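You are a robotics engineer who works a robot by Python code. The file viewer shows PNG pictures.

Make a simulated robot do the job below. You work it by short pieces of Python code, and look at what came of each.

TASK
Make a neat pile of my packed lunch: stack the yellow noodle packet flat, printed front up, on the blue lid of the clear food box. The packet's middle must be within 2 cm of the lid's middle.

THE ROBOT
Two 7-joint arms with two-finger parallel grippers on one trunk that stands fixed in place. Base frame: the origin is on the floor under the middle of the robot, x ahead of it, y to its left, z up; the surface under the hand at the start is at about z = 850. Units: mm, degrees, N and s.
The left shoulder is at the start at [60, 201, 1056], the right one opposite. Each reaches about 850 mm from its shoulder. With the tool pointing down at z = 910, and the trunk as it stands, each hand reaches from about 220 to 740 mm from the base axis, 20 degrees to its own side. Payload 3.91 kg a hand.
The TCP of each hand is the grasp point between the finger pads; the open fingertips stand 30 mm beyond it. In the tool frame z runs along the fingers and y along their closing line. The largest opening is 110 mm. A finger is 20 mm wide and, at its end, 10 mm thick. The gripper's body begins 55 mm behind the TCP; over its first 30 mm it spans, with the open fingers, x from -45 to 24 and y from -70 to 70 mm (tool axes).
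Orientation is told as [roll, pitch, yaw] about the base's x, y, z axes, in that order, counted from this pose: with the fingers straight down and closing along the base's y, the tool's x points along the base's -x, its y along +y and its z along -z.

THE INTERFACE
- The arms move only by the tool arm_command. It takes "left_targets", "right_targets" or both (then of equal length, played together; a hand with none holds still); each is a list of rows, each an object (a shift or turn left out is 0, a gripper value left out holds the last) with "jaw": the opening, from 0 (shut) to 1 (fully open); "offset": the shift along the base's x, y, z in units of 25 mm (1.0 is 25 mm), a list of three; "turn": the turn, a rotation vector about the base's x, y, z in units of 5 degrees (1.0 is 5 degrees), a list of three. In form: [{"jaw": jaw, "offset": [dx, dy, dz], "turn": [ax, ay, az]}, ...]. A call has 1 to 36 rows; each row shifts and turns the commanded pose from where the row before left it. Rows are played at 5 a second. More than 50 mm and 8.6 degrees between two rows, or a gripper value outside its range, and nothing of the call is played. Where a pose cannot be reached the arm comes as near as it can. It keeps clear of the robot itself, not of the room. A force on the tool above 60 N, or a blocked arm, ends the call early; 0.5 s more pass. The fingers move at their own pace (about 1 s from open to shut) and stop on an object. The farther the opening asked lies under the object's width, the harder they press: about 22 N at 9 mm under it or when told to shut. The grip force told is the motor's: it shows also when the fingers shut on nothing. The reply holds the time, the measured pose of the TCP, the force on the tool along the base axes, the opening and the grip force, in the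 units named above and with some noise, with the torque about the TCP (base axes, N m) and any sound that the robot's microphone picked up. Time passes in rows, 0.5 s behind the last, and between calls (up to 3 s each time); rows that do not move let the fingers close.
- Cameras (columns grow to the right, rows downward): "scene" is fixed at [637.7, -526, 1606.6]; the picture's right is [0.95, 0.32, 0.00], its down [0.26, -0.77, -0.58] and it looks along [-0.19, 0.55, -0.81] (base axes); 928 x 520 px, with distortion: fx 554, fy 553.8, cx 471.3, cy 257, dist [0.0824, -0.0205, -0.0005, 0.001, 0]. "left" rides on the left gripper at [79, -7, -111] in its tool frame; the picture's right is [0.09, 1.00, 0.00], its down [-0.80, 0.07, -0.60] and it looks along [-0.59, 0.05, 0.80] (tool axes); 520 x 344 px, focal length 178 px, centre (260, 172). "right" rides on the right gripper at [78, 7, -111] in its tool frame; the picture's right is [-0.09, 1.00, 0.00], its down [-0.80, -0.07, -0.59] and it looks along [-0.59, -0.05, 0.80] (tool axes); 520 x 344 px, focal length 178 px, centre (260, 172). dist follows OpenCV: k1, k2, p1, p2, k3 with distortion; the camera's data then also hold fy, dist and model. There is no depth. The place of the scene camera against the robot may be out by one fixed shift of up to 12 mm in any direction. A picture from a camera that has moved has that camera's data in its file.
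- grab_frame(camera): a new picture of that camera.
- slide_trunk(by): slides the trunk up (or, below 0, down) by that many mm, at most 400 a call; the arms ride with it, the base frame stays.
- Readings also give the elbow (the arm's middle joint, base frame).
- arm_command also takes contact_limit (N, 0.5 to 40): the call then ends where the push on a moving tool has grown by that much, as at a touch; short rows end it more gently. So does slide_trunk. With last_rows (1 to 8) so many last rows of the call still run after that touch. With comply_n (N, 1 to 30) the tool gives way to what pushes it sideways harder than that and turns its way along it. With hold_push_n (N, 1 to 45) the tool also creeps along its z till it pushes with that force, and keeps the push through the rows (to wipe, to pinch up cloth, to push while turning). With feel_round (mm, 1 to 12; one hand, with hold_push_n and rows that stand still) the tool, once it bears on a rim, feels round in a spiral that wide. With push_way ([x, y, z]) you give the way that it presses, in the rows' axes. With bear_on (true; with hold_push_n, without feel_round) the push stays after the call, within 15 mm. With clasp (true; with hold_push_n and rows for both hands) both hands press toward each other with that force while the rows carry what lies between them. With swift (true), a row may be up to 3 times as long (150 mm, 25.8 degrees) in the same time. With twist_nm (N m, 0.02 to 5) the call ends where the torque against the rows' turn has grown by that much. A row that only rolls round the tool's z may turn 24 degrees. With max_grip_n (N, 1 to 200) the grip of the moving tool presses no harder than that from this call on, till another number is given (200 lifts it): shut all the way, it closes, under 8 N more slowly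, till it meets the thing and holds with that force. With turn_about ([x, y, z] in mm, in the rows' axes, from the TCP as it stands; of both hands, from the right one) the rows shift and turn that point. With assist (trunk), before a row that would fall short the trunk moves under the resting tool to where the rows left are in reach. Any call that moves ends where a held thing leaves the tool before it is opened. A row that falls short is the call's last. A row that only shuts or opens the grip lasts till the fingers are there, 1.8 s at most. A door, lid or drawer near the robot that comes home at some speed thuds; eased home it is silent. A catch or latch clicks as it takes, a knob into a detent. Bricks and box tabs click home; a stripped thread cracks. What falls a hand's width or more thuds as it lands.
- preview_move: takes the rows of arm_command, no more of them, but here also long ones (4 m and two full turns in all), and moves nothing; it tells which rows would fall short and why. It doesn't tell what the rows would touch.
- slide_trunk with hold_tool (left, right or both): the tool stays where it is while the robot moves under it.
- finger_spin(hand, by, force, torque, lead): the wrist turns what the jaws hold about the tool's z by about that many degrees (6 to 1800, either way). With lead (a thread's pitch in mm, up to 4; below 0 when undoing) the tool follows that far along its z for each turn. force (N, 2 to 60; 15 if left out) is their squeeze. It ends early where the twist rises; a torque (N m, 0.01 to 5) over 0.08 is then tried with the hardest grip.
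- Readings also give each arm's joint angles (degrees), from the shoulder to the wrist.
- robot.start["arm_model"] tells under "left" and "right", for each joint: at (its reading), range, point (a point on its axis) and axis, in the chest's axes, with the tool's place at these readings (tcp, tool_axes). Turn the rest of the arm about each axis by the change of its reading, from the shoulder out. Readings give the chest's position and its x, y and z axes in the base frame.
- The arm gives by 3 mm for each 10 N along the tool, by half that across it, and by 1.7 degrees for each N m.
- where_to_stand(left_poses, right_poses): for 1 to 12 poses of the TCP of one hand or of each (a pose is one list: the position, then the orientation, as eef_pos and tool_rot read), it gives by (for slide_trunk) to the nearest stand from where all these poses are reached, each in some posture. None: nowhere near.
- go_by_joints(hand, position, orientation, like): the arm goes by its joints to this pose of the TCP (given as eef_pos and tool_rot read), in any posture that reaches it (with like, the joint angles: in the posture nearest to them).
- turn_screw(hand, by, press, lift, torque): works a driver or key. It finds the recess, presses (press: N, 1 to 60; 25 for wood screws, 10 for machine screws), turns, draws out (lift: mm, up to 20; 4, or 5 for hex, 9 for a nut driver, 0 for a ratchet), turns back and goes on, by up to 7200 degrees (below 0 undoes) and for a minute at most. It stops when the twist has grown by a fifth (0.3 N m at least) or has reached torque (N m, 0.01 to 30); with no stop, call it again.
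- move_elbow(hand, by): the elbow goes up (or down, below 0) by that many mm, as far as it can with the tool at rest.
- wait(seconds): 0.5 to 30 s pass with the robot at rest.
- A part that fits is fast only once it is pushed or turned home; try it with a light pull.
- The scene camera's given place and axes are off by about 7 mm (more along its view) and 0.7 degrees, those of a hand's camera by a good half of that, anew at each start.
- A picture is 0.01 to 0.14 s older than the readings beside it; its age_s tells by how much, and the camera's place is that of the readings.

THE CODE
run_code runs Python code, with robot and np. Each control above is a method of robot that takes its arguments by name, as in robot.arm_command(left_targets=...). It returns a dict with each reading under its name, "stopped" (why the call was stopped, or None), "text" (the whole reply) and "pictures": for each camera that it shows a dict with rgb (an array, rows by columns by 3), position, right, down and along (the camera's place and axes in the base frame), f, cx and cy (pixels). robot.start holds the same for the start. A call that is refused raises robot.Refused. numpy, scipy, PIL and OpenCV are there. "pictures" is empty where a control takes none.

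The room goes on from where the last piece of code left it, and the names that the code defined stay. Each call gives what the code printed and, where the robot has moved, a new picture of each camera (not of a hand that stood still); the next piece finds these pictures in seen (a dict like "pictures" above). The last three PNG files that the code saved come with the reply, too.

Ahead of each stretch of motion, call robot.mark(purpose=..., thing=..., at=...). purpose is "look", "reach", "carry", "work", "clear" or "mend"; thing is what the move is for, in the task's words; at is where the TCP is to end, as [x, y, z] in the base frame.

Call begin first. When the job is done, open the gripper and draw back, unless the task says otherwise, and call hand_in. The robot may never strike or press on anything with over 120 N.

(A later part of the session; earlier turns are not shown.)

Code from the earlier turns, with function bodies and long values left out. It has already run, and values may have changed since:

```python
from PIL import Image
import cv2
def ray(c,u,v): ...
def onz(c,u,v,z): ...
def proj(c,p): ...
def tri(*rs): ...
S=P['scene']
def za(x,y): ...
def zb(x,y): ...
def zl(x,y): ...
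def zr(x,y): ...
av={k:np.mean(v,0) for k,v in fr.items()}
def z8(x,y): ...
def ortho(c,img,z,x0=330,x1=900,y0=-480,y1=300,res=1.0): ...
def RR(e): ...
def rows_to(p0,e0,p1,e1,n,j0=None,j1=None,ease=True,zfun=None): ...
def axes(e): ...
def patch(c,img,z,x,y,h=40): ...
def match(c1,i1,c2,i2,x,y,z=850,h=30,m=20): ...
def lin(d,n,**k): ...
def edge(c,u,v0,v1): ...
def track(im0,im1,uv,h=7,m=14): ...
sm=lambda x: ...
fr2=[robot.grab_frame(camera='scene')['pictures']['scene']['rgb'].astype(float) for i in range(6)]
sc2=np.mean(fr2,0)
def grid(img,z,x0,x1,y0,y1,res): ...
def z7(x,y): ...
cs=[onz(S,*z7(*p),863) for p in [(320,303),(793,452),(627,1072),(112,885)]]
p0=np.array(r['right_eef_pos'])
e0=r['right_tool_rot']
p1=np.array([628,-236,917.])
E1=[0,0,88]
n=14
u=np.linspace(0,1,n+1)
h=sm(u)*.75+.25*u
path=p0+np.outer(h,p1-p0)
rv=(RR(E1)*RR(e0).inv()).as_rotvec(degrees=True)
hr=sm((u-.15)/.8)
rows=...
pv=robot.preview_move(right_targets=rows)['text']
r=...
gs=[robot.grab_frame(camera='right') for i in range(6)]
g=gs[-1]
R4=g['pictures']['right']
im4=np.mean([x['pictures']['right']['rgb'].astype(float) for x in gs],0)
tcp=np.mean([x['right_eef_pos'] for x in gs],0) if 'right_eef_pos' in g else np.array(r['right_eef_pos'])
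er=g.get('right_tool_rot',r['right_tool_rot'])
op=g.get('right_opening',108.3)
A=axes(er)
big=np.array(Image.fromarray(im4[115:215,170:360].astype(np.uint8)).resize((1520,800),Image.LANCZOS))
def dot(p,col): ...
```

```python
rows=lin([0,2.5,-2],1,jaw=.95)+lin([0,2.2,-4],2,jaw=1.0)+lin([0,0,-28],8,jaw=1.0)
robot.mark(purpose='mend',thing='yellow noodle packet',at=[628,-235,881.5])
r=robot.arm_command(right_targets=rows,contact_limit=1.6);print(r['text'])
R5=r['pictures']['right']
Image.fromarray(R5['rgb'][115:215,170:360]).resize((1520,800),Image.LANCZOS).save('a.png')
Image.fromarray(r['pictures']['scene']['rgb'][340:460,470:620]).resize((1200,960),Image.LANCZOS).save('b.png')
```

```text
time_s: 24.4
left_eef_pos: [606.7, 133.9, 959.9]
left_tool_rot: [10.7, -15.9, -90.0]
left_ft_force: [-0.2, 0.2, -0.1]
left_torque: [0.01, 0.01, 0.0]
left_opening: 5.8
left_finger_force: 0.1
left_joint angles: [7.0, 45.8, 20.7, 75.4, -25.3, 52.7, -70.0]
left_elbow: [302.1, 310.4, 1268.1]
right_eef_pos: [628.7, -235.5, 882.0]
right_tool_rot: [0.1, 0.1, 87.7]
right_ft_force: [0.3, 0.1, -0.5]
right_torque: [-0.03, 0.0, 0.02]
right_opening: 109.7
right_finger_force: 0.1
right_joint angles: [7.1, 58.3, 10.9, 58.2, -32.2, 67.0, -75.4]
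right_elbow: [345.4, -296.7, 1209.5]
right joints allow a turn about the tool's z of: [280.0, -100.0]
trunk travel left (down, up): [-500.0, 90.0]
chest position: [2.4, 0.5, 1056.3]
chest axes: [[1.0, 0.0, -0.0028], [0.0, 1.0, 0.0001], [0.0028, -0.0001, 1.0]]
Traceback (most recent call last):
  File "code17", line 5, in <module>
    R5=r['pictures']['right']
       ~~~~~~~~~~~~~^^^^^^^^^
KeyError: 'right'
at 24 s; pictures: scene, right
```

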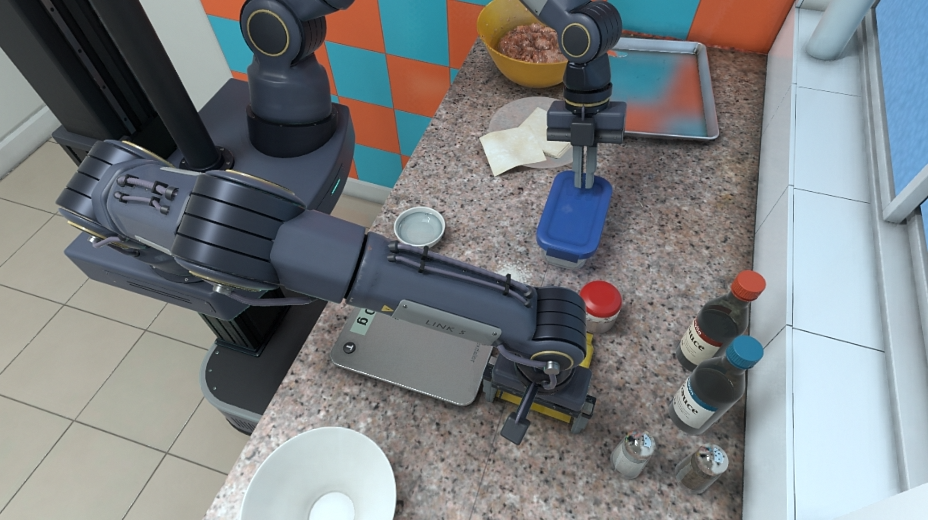

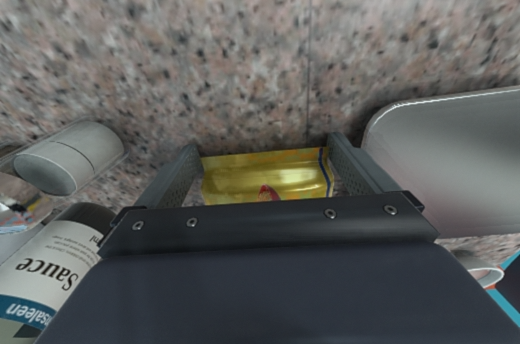

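```python
R5=seen['right']
Image.fromarray(R5['rgb'][115:215,170:360]).resize((1520,800),Image.LANCZOS).save('a.png')
Image.fromarray(seen['scene']['rgb'][340:460,470:620]).resize((1200,960),Image.LANCZOS).save('b.png')
v=edge(R5,262,143,160);print(v,onz(R5,262,v,863))
```

```text
151.69166666666666 [ 626.5 -239.5  863. ]
at 24 s; pictures: a.png, b.png
```

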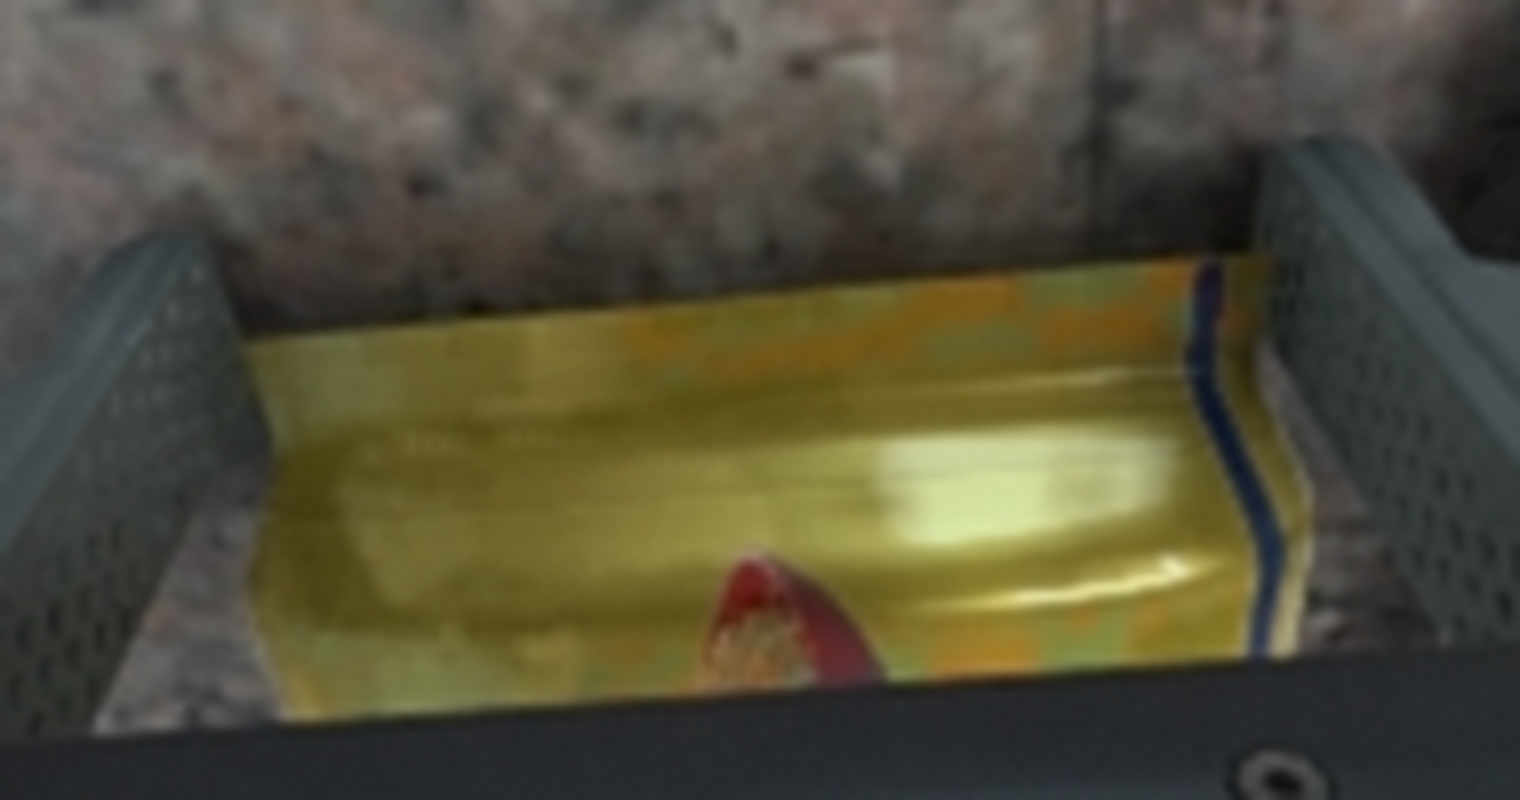

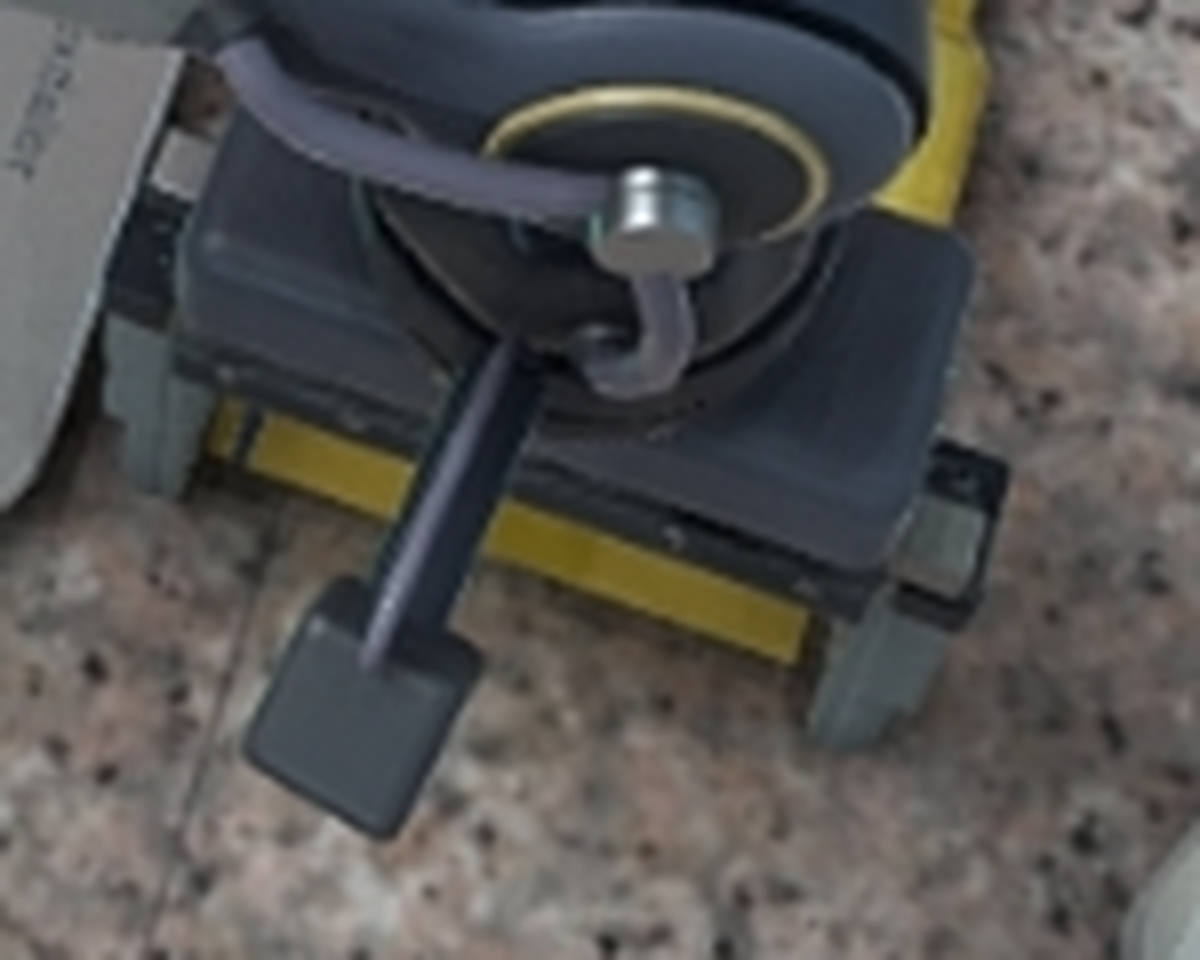

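```python
robot.mark(purpose='mend',thing='yellow noodle packet',at=[628.7,-235.5,882])
r=robot.arm_command(right_targets=[{'jaw':0.78}]);print({k:r[k] for k in r if k.startswith('right_') and 'joint' not in k},r['stopped'])
R6=robot.grab_frame(camera='right')['pictures']['right']
if r['right_opening']>95 and r['right_finger_force']>10:
    robot.mark(purpose='carry',thing='yellow noodle packet',at=[628.7,-235.5,900])
    r=robot.arm_command(right_targets=lin([0,0,18],4));print(r['text'])
R7=robot.grab_frame(camera='right')['pictures']['right']
Image.fromarray(np.vstack([R6['rgb'][125:215,170:360],R7['rgb'][125:215,170:360]])).resize((1140,1080),Image.LANCZOS).save('a.png')
```

```text
{'right_eef_pos': [628.5, -235.0, 882.1], 'right_tool_rot': [0.2, 0.1, 87.7], 'right_ft_force': [0.3, 0.2, 0.7], 'right_mean force': [0.06, -0.15, 0.01], 'right_torque': [0.01, -0.02, 0.01], 'right_opening': 96.7, 'right_finger_force': 22.0, 'right_elbow': [347.0, -295.2, 1211.9]} None
time_s: 26.4
left_eef_pos: [606.7, 133.9, 960.0]
left_tool_rot: [10.7, -15.9, -90.0]
left_ft_force: [-0.1, 0.4, -0.3]
left_torque: [-0.01, 0.01, 0.06]
left_opening: 5.8
left_finger_force: 0.1
left_joint angles: [7.0, 45.8, 20.7, 75.4, -25.3, 52.7, -70.0]
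left_elbow: [302.1, 310.4, 1268.1]
right_eef_pos: [628.3, -234.5, 899.8]
right_tool_rot: [0.2, 0.2, 87.7]
right_ft_force: [0.2, 0.0, -1.0]
right_torque: [-0.06, -0.01, 0.01]
right_opening: 96.7
right_finger_force: 22.0
right_joint angles: [6.4, 56.8, 11.1, 57.8, -31.8, 69.1, -75.5]
right_elbow: [340.8, -293.6, 1217.5]
right joints allow a turn about the tool's z of: [280.0, -100.0]
trunk travel left (down, up): [-500.0, 90.0]
chest position: [2.5, 0.5, 1056.3]
chest axes: [[1.0, 0.0, -0.0029], [0.0, 1.0, 0.0001], [0.0029, -0.0001, 1.0]]
at 26 s; pictures: scene, right, a.png
```

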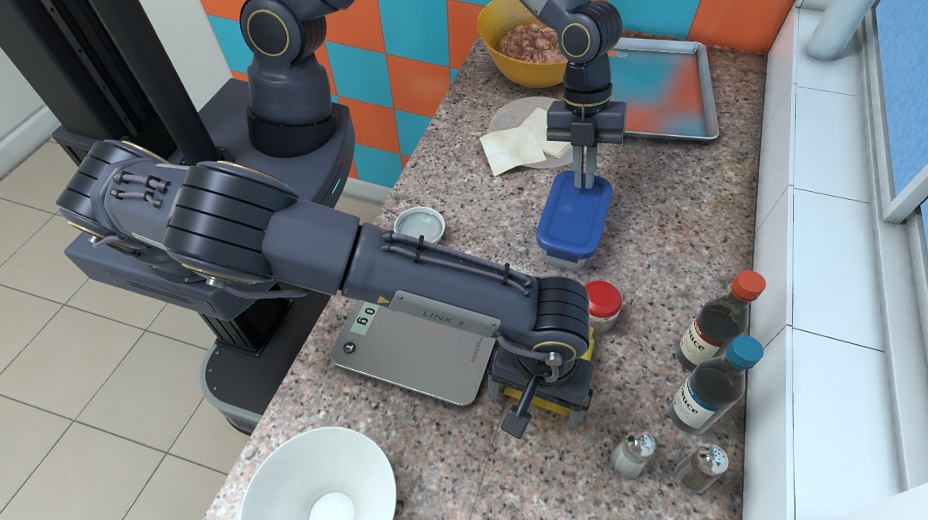

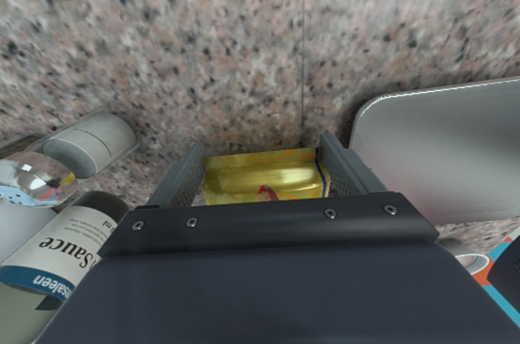

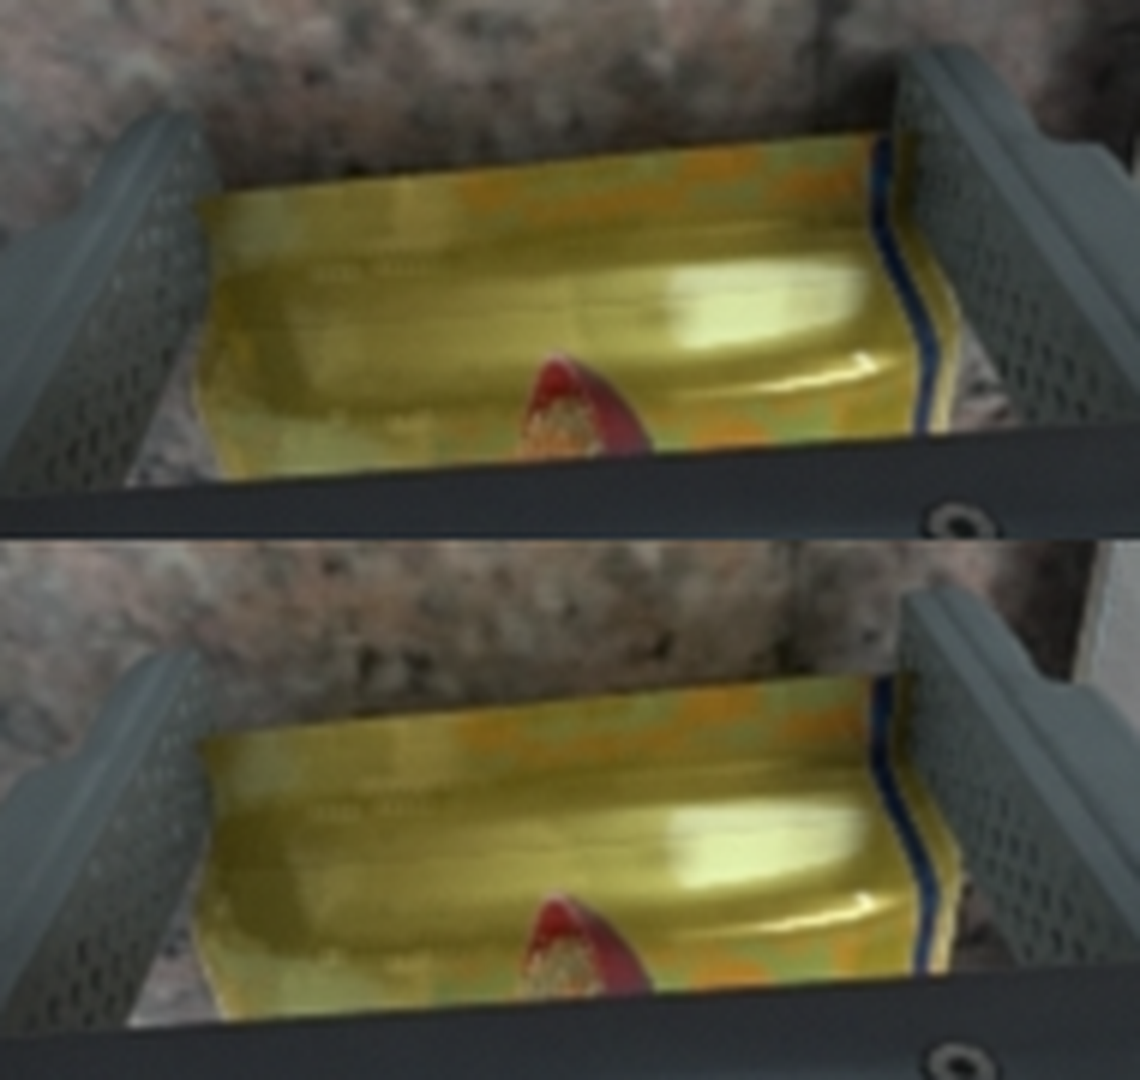

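```python
p0=np.array([628.4,-234.8,899.8]);p1=np.array([610,21.5,958.])
n=26;u=np.linspace(0,1,n+1);h=sm((u-.22)/.75)
path=p0+np.outer(h,p1-p0);path[:,2]=p0[2]+72*sm(u/.34)+(p1[2]-p0[2]-72)*sm((u-.78)/.22)
rr=[{'offset':((path[i+1]-path[i])/25).tolist(),'turn':[0,0,2.2*(h[i+1]-h[i])/5]} for i in range(n)]
hl=sm(u/.55);dl=np.array([-50,135,100.])
lr=[{'offset':(dl*(hl[i+1]-hl[i])/25).tolist(),'jaw':float(.06+.94*min(1,u[i+1]*26/12))} for i in range(n)]
print(path[::2])
pv=robot.preview_move(left_targets=lr,right_targets=rr)['text'];print(pv)
if 'every row' in pv:
    robot.mark(purpose='carry',thing='yellow noodle packet',at=p1.tolist())
    r=robot.arm_command(left_targets=lr,right_targets=rr);print(r['text'])
```

```text
[[ 628.4 -234.8  899.8]
 [ 628.4 -234.8  909.2]
 [ 628.4 -234.8  930.7]
 [ 628.4 -234.6  954.3]
 [ 627.7 -225.1  970. ]
 [ 626.1 -203.2  971.8]
 [ 623.9 -172.2  971.8]
 [ 621.3 -135.4  971.8]
 [ 618.5  -96.2  971.8]
 [ 615.7  -57.9  971.8]
 [ 613.2  -23.8  971.8]
 [ 611.3    2.8  968.8]
 [ 610.2   18.6  961.9]
 [ 610.    21.5  958. ]]
every row is in reach
time_s: 32.7
left_eef_pos: [557.2, 268.8, 1057.4]
left_tool_rot: [11.1, -15.9, -90.0]
left_ft_force: [-1.0, -0.1, 0.2]
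left_torque: [-0.02, 0.03, -0.04]
left_opening: 110.2
left_finger_force: 0.0
left_joint angles: [22.2, 28.6, 25.0, 77.1, -17.1, 65.9, -86.1]
left_elbow: [209.8, 358.5, 1313.9]
right_eef_pos: [608.0, 21.9, 958.8]
right_tool_rot: [-0.3, -0.1, 90.1]
right_ft_force: [-0.2, 0.7, -0.6]
right_torque: [-0.04, 0.01, -0.01]
right_opening: 96.7
right_finger_force: 22.2
right_joint angles: [-19.0, 66.2, 13.9, 45.7, -31.3, 79.7, -55.8]
right_elbow: [351.5, -152.2, 1220.1]
left joints allow a turn about the tool's z of: [100.0, -280.0]
right joints allow a turn about the tool's z of: [250.0, -120.0]
trunk travel left (down, up): [-500.0, 90.0]
chest position: [3.2, 1.7, 1056.3]
chest axes: [[1.0, 0.0, -0.0026], [0.0, 1.0, -0.0009], [0.0026, 0.0009, 1.0]]
at 33 s; pictures: scene, right, left
```

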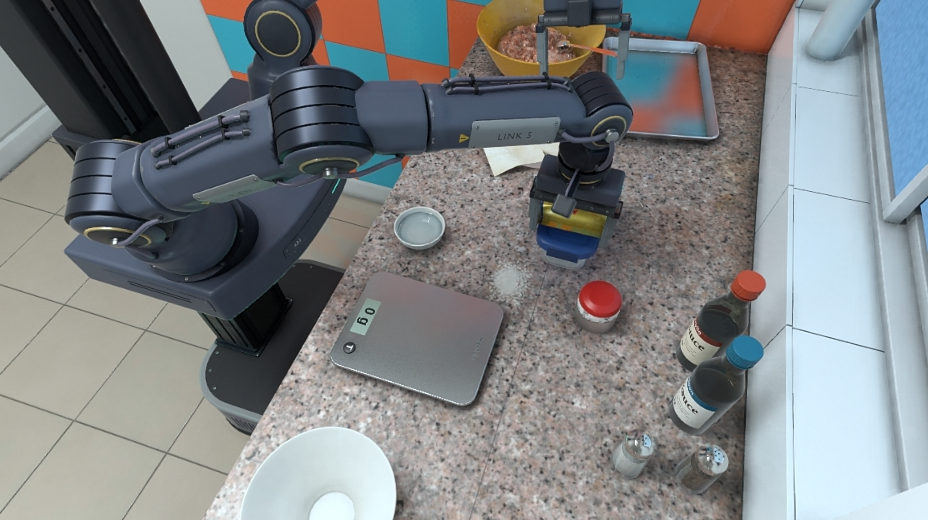

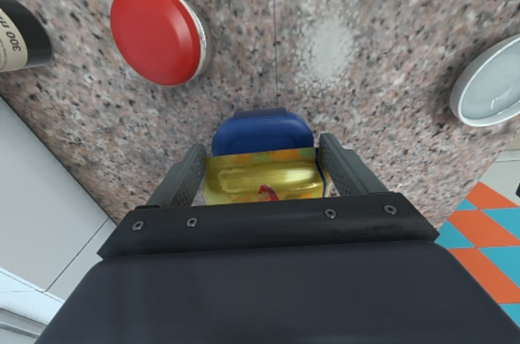

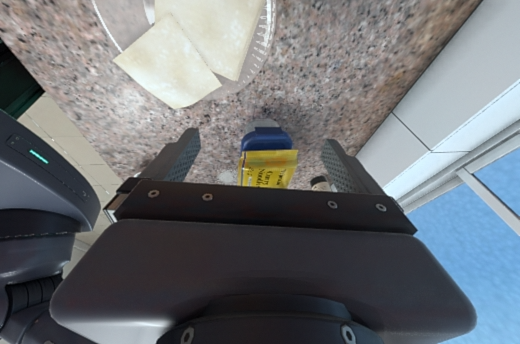

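```python
R8=seen['right'];L8=seen['left'];S8=seen['scene']
Image.fromarray(R8['rgb'][95:215,180:350]).resize((1360,960),Image.LANCZOS).save('a.png')
Image.fromarray(L8['rgb'][110:195,220:320]).resize((1200,1020),Image.LANCZOS).save('b.png')
for z in (906,912,918):
    print(z,'R lid end',onz(R8,260,115,z),'sides',onz(R8,211.5,150,z),onz(R8,314,141,z))
print('R seam',onz(R8,262,edge(R8,262,143,160),939.8))
print('L seam',onz(L8,241,151,939.8),onz(L8,297,150,939.8))
for z in (906,912): print('L lid',onz(L8,241,143,z),onz(L8,292,143,z),onz(L8,267,132,z))
```

```text
906 R lid end [608.7  -3.2 906. ] sides [662.   28.9 906. ] [557.1  27.6 906. ]
912 R lid end [608.5  -5.2 912. ] sides [659.8  25.7 912. ] [558.8  24.4 912. ]
918 R lid end [608.3  -7.2 918. ] sides [657.6  22.5 918. ] [560.5  21.2 918. ]
R seam [608.6  15.5 939.8]
L seam [557.5 164.6 939.8] [654.4 164.  939.8]
L lid [561.6 150.1 906. ] [659.4 148.3 906. ] [605.4 175.2 906. ]
L lid [560.7 155.8 912. ] [656.  154.1 912. ] [603.4 180.3 912. ]
at 33 s; pictures: a.png, b.png
```

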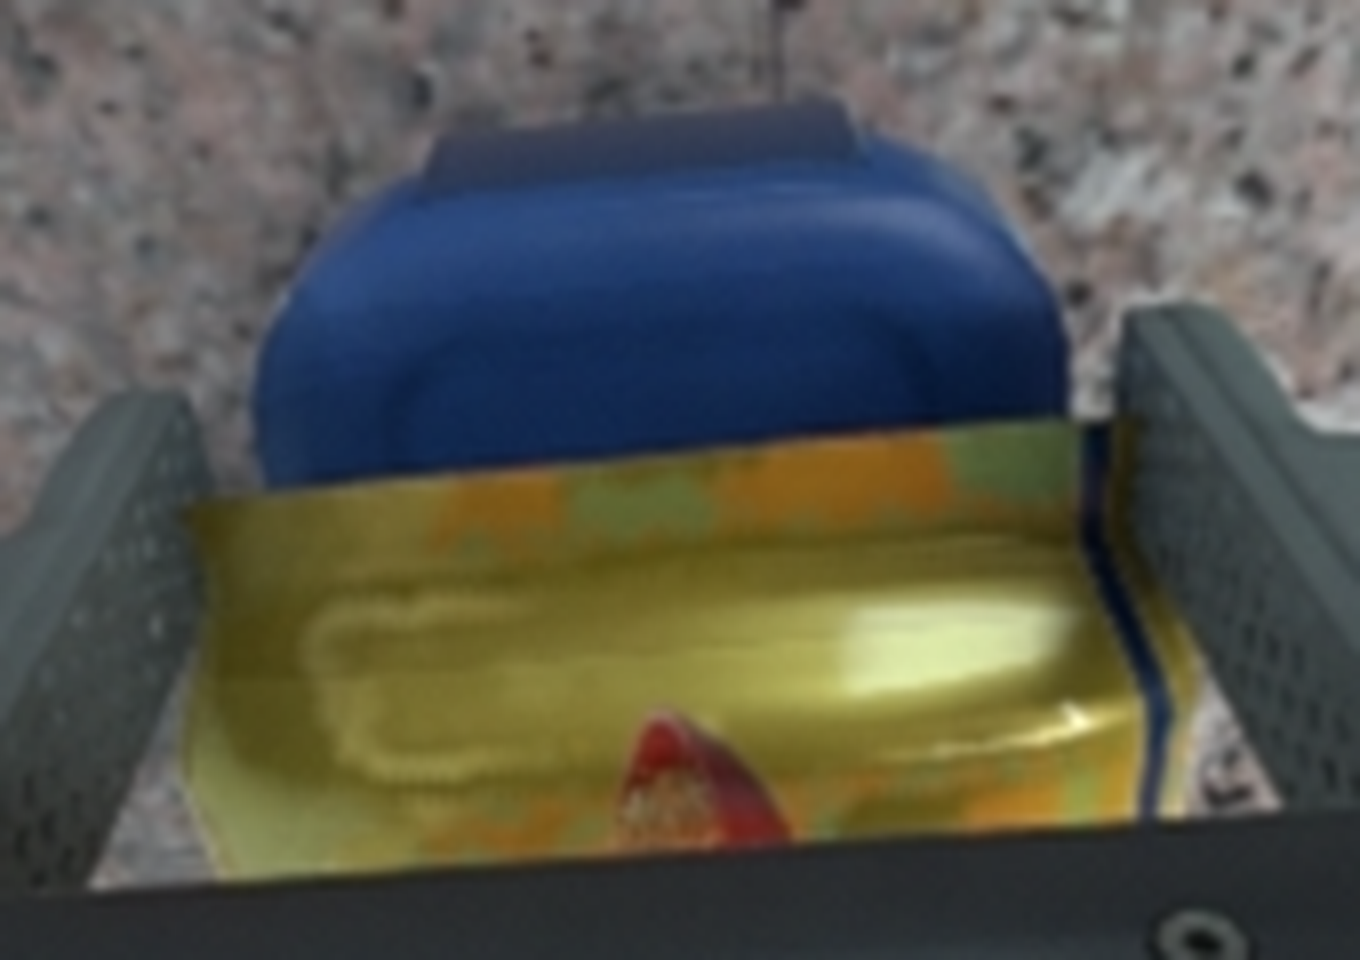

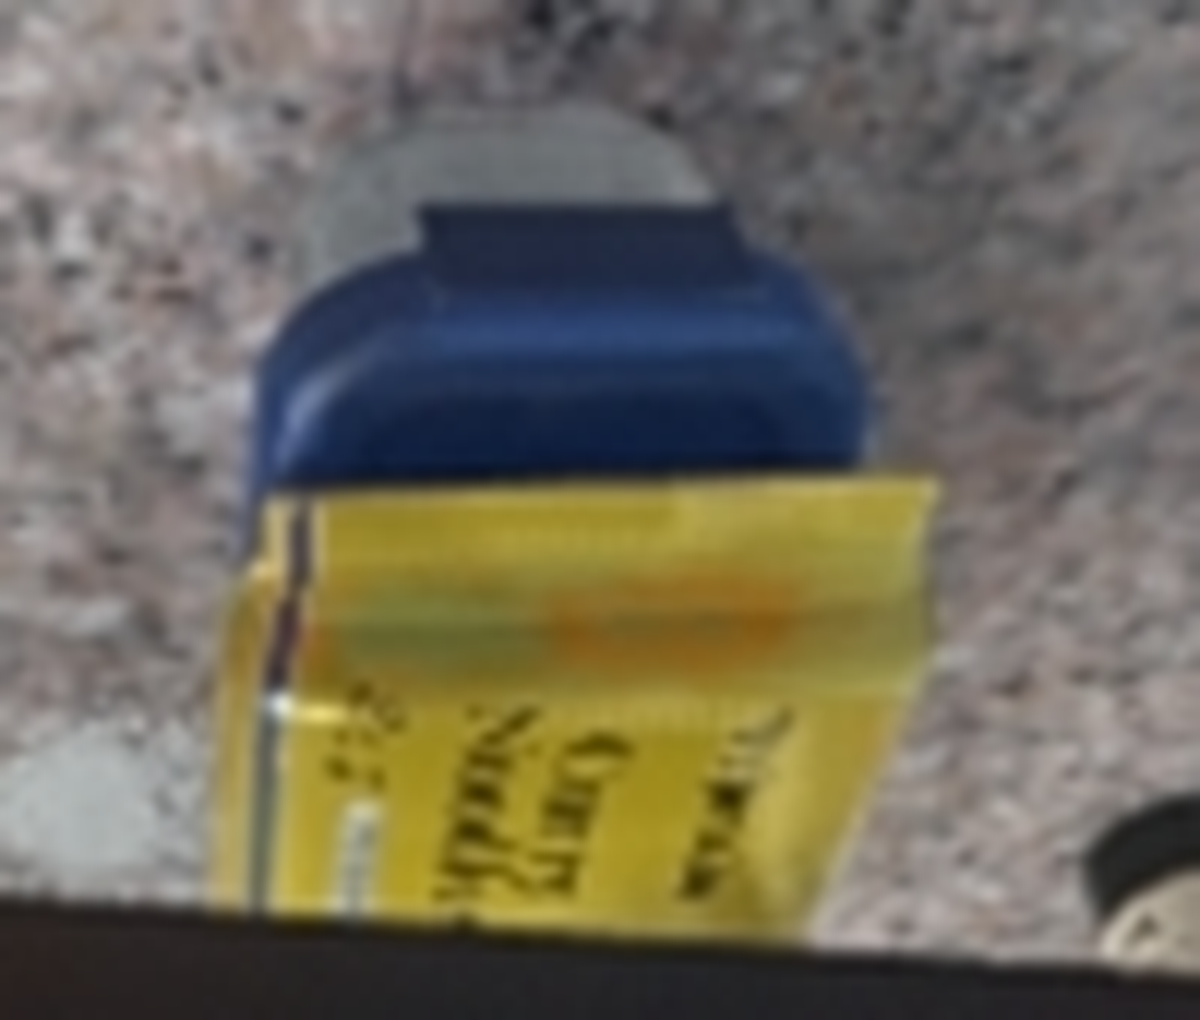

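```python
robot.mark(purpose='carry',thing='yellow noodle packet',at=[610,21,944])
r=robot.arm_command(right_targets=lin([1.8,-1,-8],2)+lin([0,0,-16],10),contact_limit=1.6);print(r['text'])
```

```text
time_s: 34.3
left_eef_pos: [557.3, 268.8, 1057.3]
left_tool_rot: [11.1, -15.9, -90.0]
left_ft_force: [0.3, 0.0, -0.5]
left_torque: [0.0, -0.03, -0.01]
left_opening: 110.2
left_finger_force: 0.0
left_joint angles: [22.2, 28.6, 25.0, 77.1, -17.1, 65.9, -86.1]
left_elbow: [209.8, 358.5, 1313.9]
right_eef_pos: [610.8, 21.0, 948.1]
right_tool_rot: [-0.3, -0.1, 90.1]
right_ft_force: [0.2, 0.5, 0.4]
right_torque: [-0.03, -0.02, 0.02]
right_opening: 96.7
right_finger_force: 22.0
right_joint angles: [-18.6, 66.8, 13.7, 46.2, -31.4, 78.5, -55.8]
right_elbow: [353.4, -153.7, 1219.3]
right joints allow a turn about the tool's z of: [250.0, -120.0]
trunk travel left (down, up): [-500.0, 90.0]
chest position: [3.2, 1.7, 1056.3]
chest axes: [[1.0, 0.0, -0.0025], [0.0, 1.0, -0.0009], [0.0025, 0.0009, 1.0]]
stopped in row 6 (right hand): the force on the tool changed by as much as was asked; the commanded pose now lies on the row's line, as far along as the tool got
at 34 s; pictures: scene, right
```

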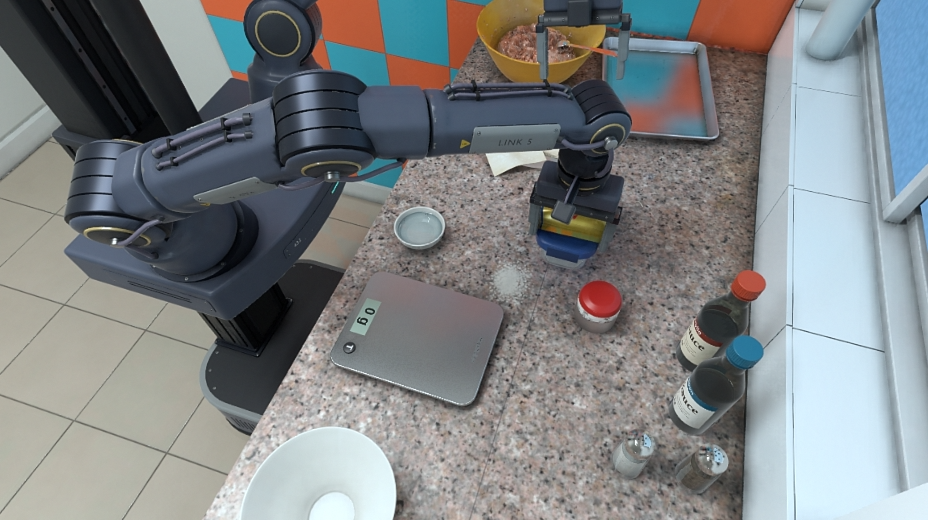

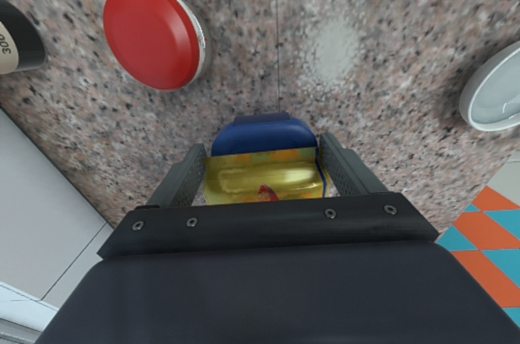

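```python
w=robot.wait(seconds=0.6);print({k:w[k] for k in w if k.startswith('right_') and 'joint' not in k})
```

```text
{'right_eef_pos': [610.8, 21.0, 948.1], 'right_tool_rot': [-0.3, -0.1, 90.1], 'right_ft_force': [0.7, -1.1, -1.4], 'right_mean force': [-0.11, -0.37, 0.03], 'right_torque': [-0.05, -0.03, -0.03], 'right_opening': 96.7, 'right_finger_force': 21.8, 'right_elbow': [356.8, -152.9, 1214.8]}
at 35 s; pictures: scene
```

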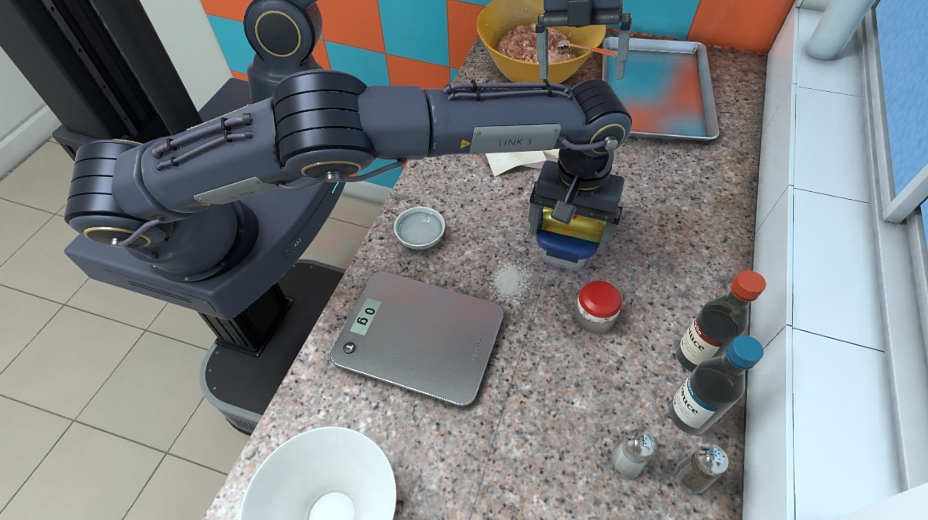

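```python
robot.mark(purpose='clear',thing='yellow noodle packet',at=[480,-100,1070])
r=robot.arm_command(right_targets=[{'jaw':1.0}]);print(r['right_opening'],r['right_finger_force'],r['stopped'])
if r['right_opening']>107:
    n=14;u=np.linspace(0,1,n+1)
    path=np.c_[-130*sm((u-.3)/.7),-121*sm(u),122*sm(u/.85)]
    rows=[{'offset':(d/25).tolist()} for d in np.diff(path,axis=0)]
    r=robot.arm_command(right_targets=rows);print(r['text'])
```

```text
109.9 0.1 None
time_s: 38.9
left_eef_pos: [557.2, 268.4, 1057.5]
left_tool_rot: [11.1, -15.9, -90.0]
left_ft_force: [-0.7, -0.5, 1.1]
left_torque: [-0.02, -0.01, 0.01]
left_opening: 110.2
left_finger_force: 0.0
left_joint angles: [22.2, 28.7, 24.9, 77.0, -17.1, 66.0, -86.1]
left_elbow: [209.8, 358.5, 1313.9]
right_eef_pos: [481.9, -101.1, 1070.8]
right_tool_rot: [-0.3, -0.1, 90.1]
right_ft_force: [0.3, -0.2, 0.3]
right_torque: [-0.03, -0.01, 0.01]
right_opening: 109.9
right_finger_force: 0.0
right_joint angles: [-11.1, 29.9, 16.0, 84.0, -26.6, 77.4, -56.2]
right_elbow: [226.6, -268.8, 1342.7]
right joints allow a turn about the tool's z of: [290.0, -130.0]
trunk travel left (down, up): [-500.0, 90.0]
chest position: [2.7, 1.3, 1056.3]
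chest axes: [[1.0, 0.0, -0.0021], [0.0, 1.0, -0.0005], [0.0021, 0.0005, 1.0]]
at 39 s; pictures: scene, right
```

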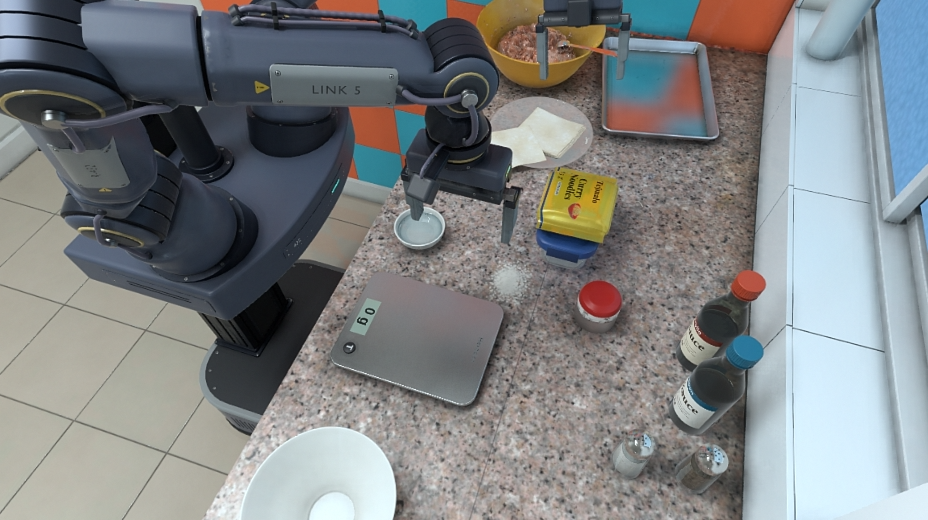

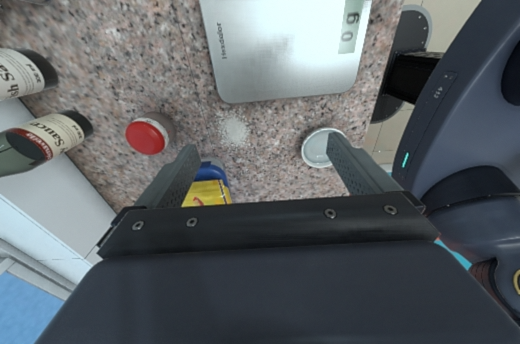

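```python
sc3=np.mean([robot.grab_frame(camera='scene')['pictures']['scene']['rgb'].astype(float) for i in range(5)],0)
Image.fromarray(sc3[155:285,515:645].astype(np.uint8)).resize((1040,1040),Image.LANCZOS).save('a.png')
o=ortho(S,sc3,929,520,700,-20,200,.5).astype(int)
m=((o[...,0]+o[...,1])/2-o[...,2]>55).astype(np.uint8)
c=max(cv2.findContours(m,cv2.RETR_EXTERNAL,cv2.CHAIN_APPROX_NONE)[0],key=cv2.contourArea)
(cx,cy),(w_,h_),a=cv2.minAreaRect(c);print('packet middle',700-cy*.5,200-cx*.5,'size',w_*.5,h_*.5,'angle',a)
print('lid middle',np.mean([onz(S,*zb(*p),914) for p in [(395,165),(615,215),(530,580),(275,525)]],0))
for nm,uv in dict(timer=(600,298),scale=(365,315),salt=(640,443),pepper=(708,463),box=(563,260),b1=(747,287),b2=(743,353),wrap=(560,135)).items():
    try: print(nm,track(av['scene'],sc3,uv,h=9,m=6))
    except Exception as e: print(nm,'no match')
Lf=robot.grab_frame(camera='left')['pictures']['left']
Image.fromarray(Lf['rgb'][110:195,220:320]).resize((1000,850),Image.LANCZOS).save('b.png')
```

```text
packet middle 613.7146301269531 91.80601501464844 size 106.73381042480469 140.15699768066406 angle 88.69805145263672
lid middle [610.9  87.6 914. ]
timer (0.9682577252388, array([-0.3,  0.2], dtype=float32))
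scale (0.9995211958885193, array([-0., -0.], dtype=float32))
salt (0.9792444109916687, array([-0., -0.], dtype=float32))
pepper (0.9825443625450134, array([0., 0.], dtype=float32))
box (0.9950858950614929, array([-0., -0.], dtype=float32))
b1 (0.9958915710449219, array([0., 0.], dtype=float32))
b2 (0.9974811673164368, array([0., 0.], dtype=float32))
wrap (0.7902028560638428, array([-0.7,  1.1], dtype=float32))
at 39 s; pictures: a.png, b.png
```

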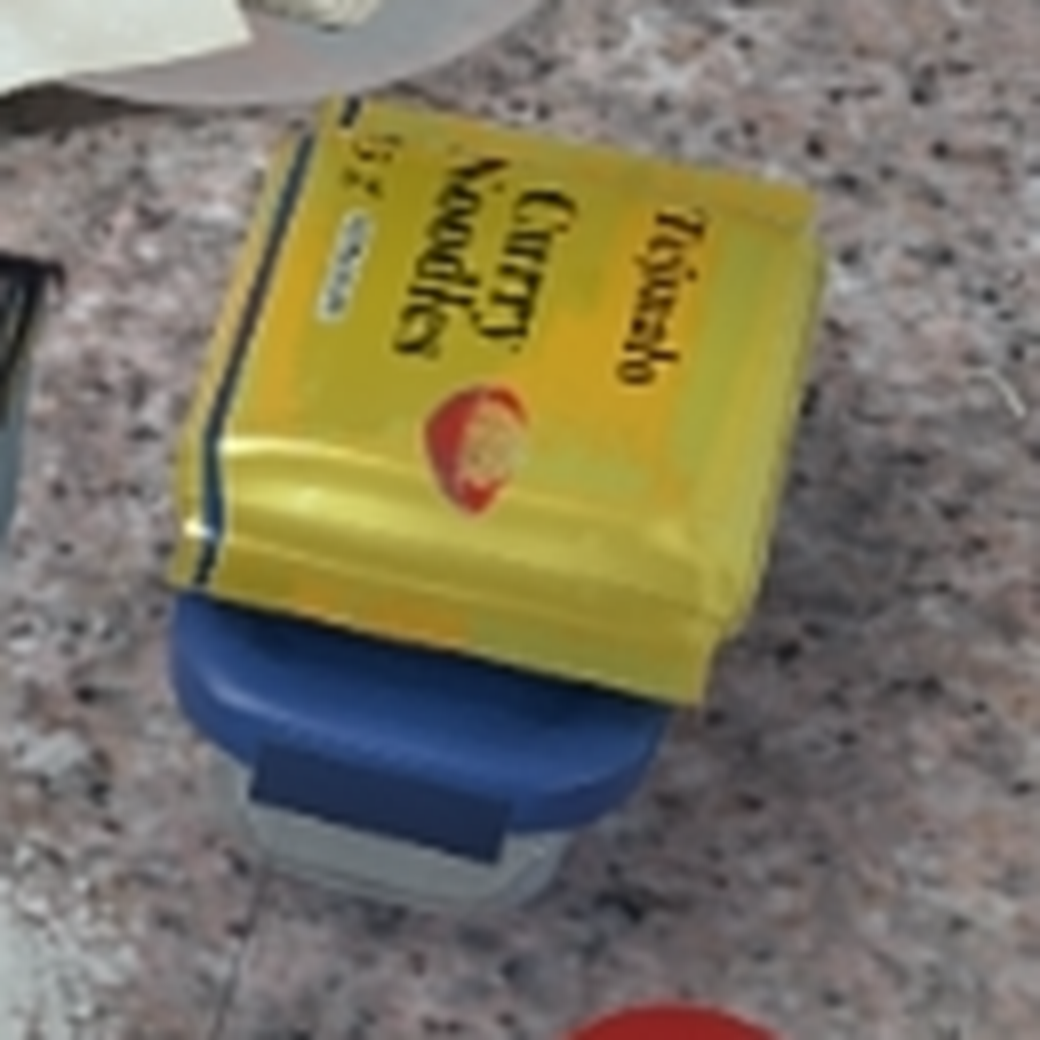

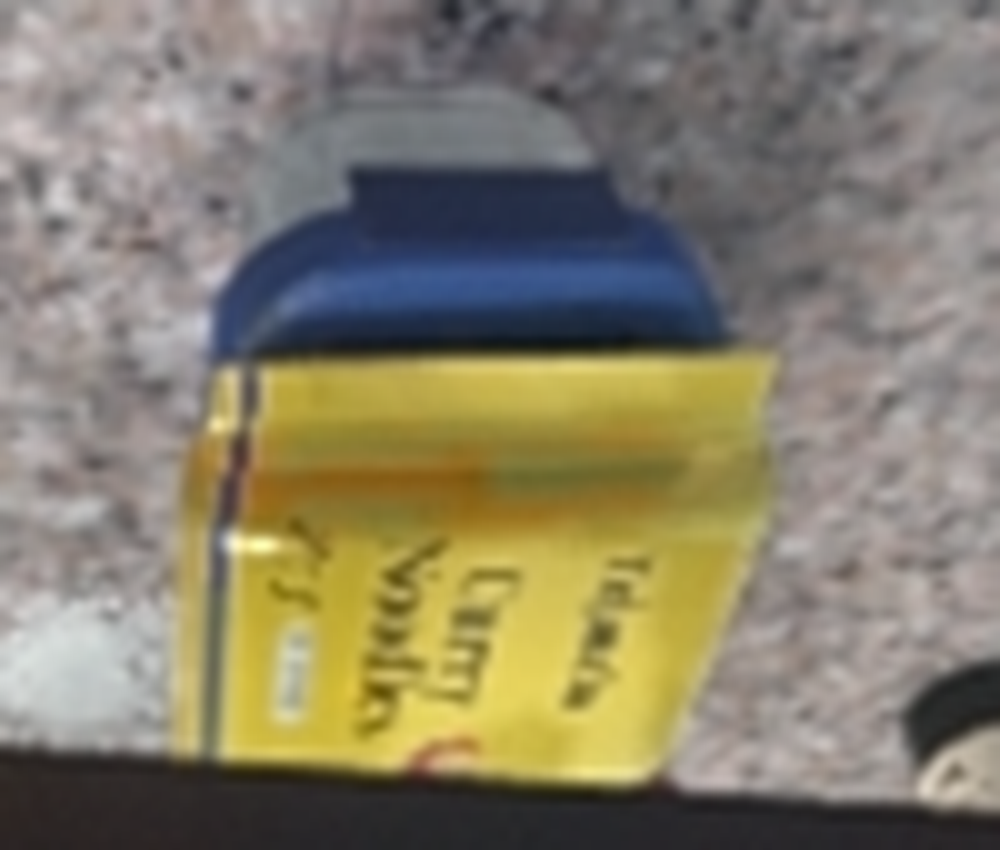

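Request:
hand_in()

```text
Handed in.
```

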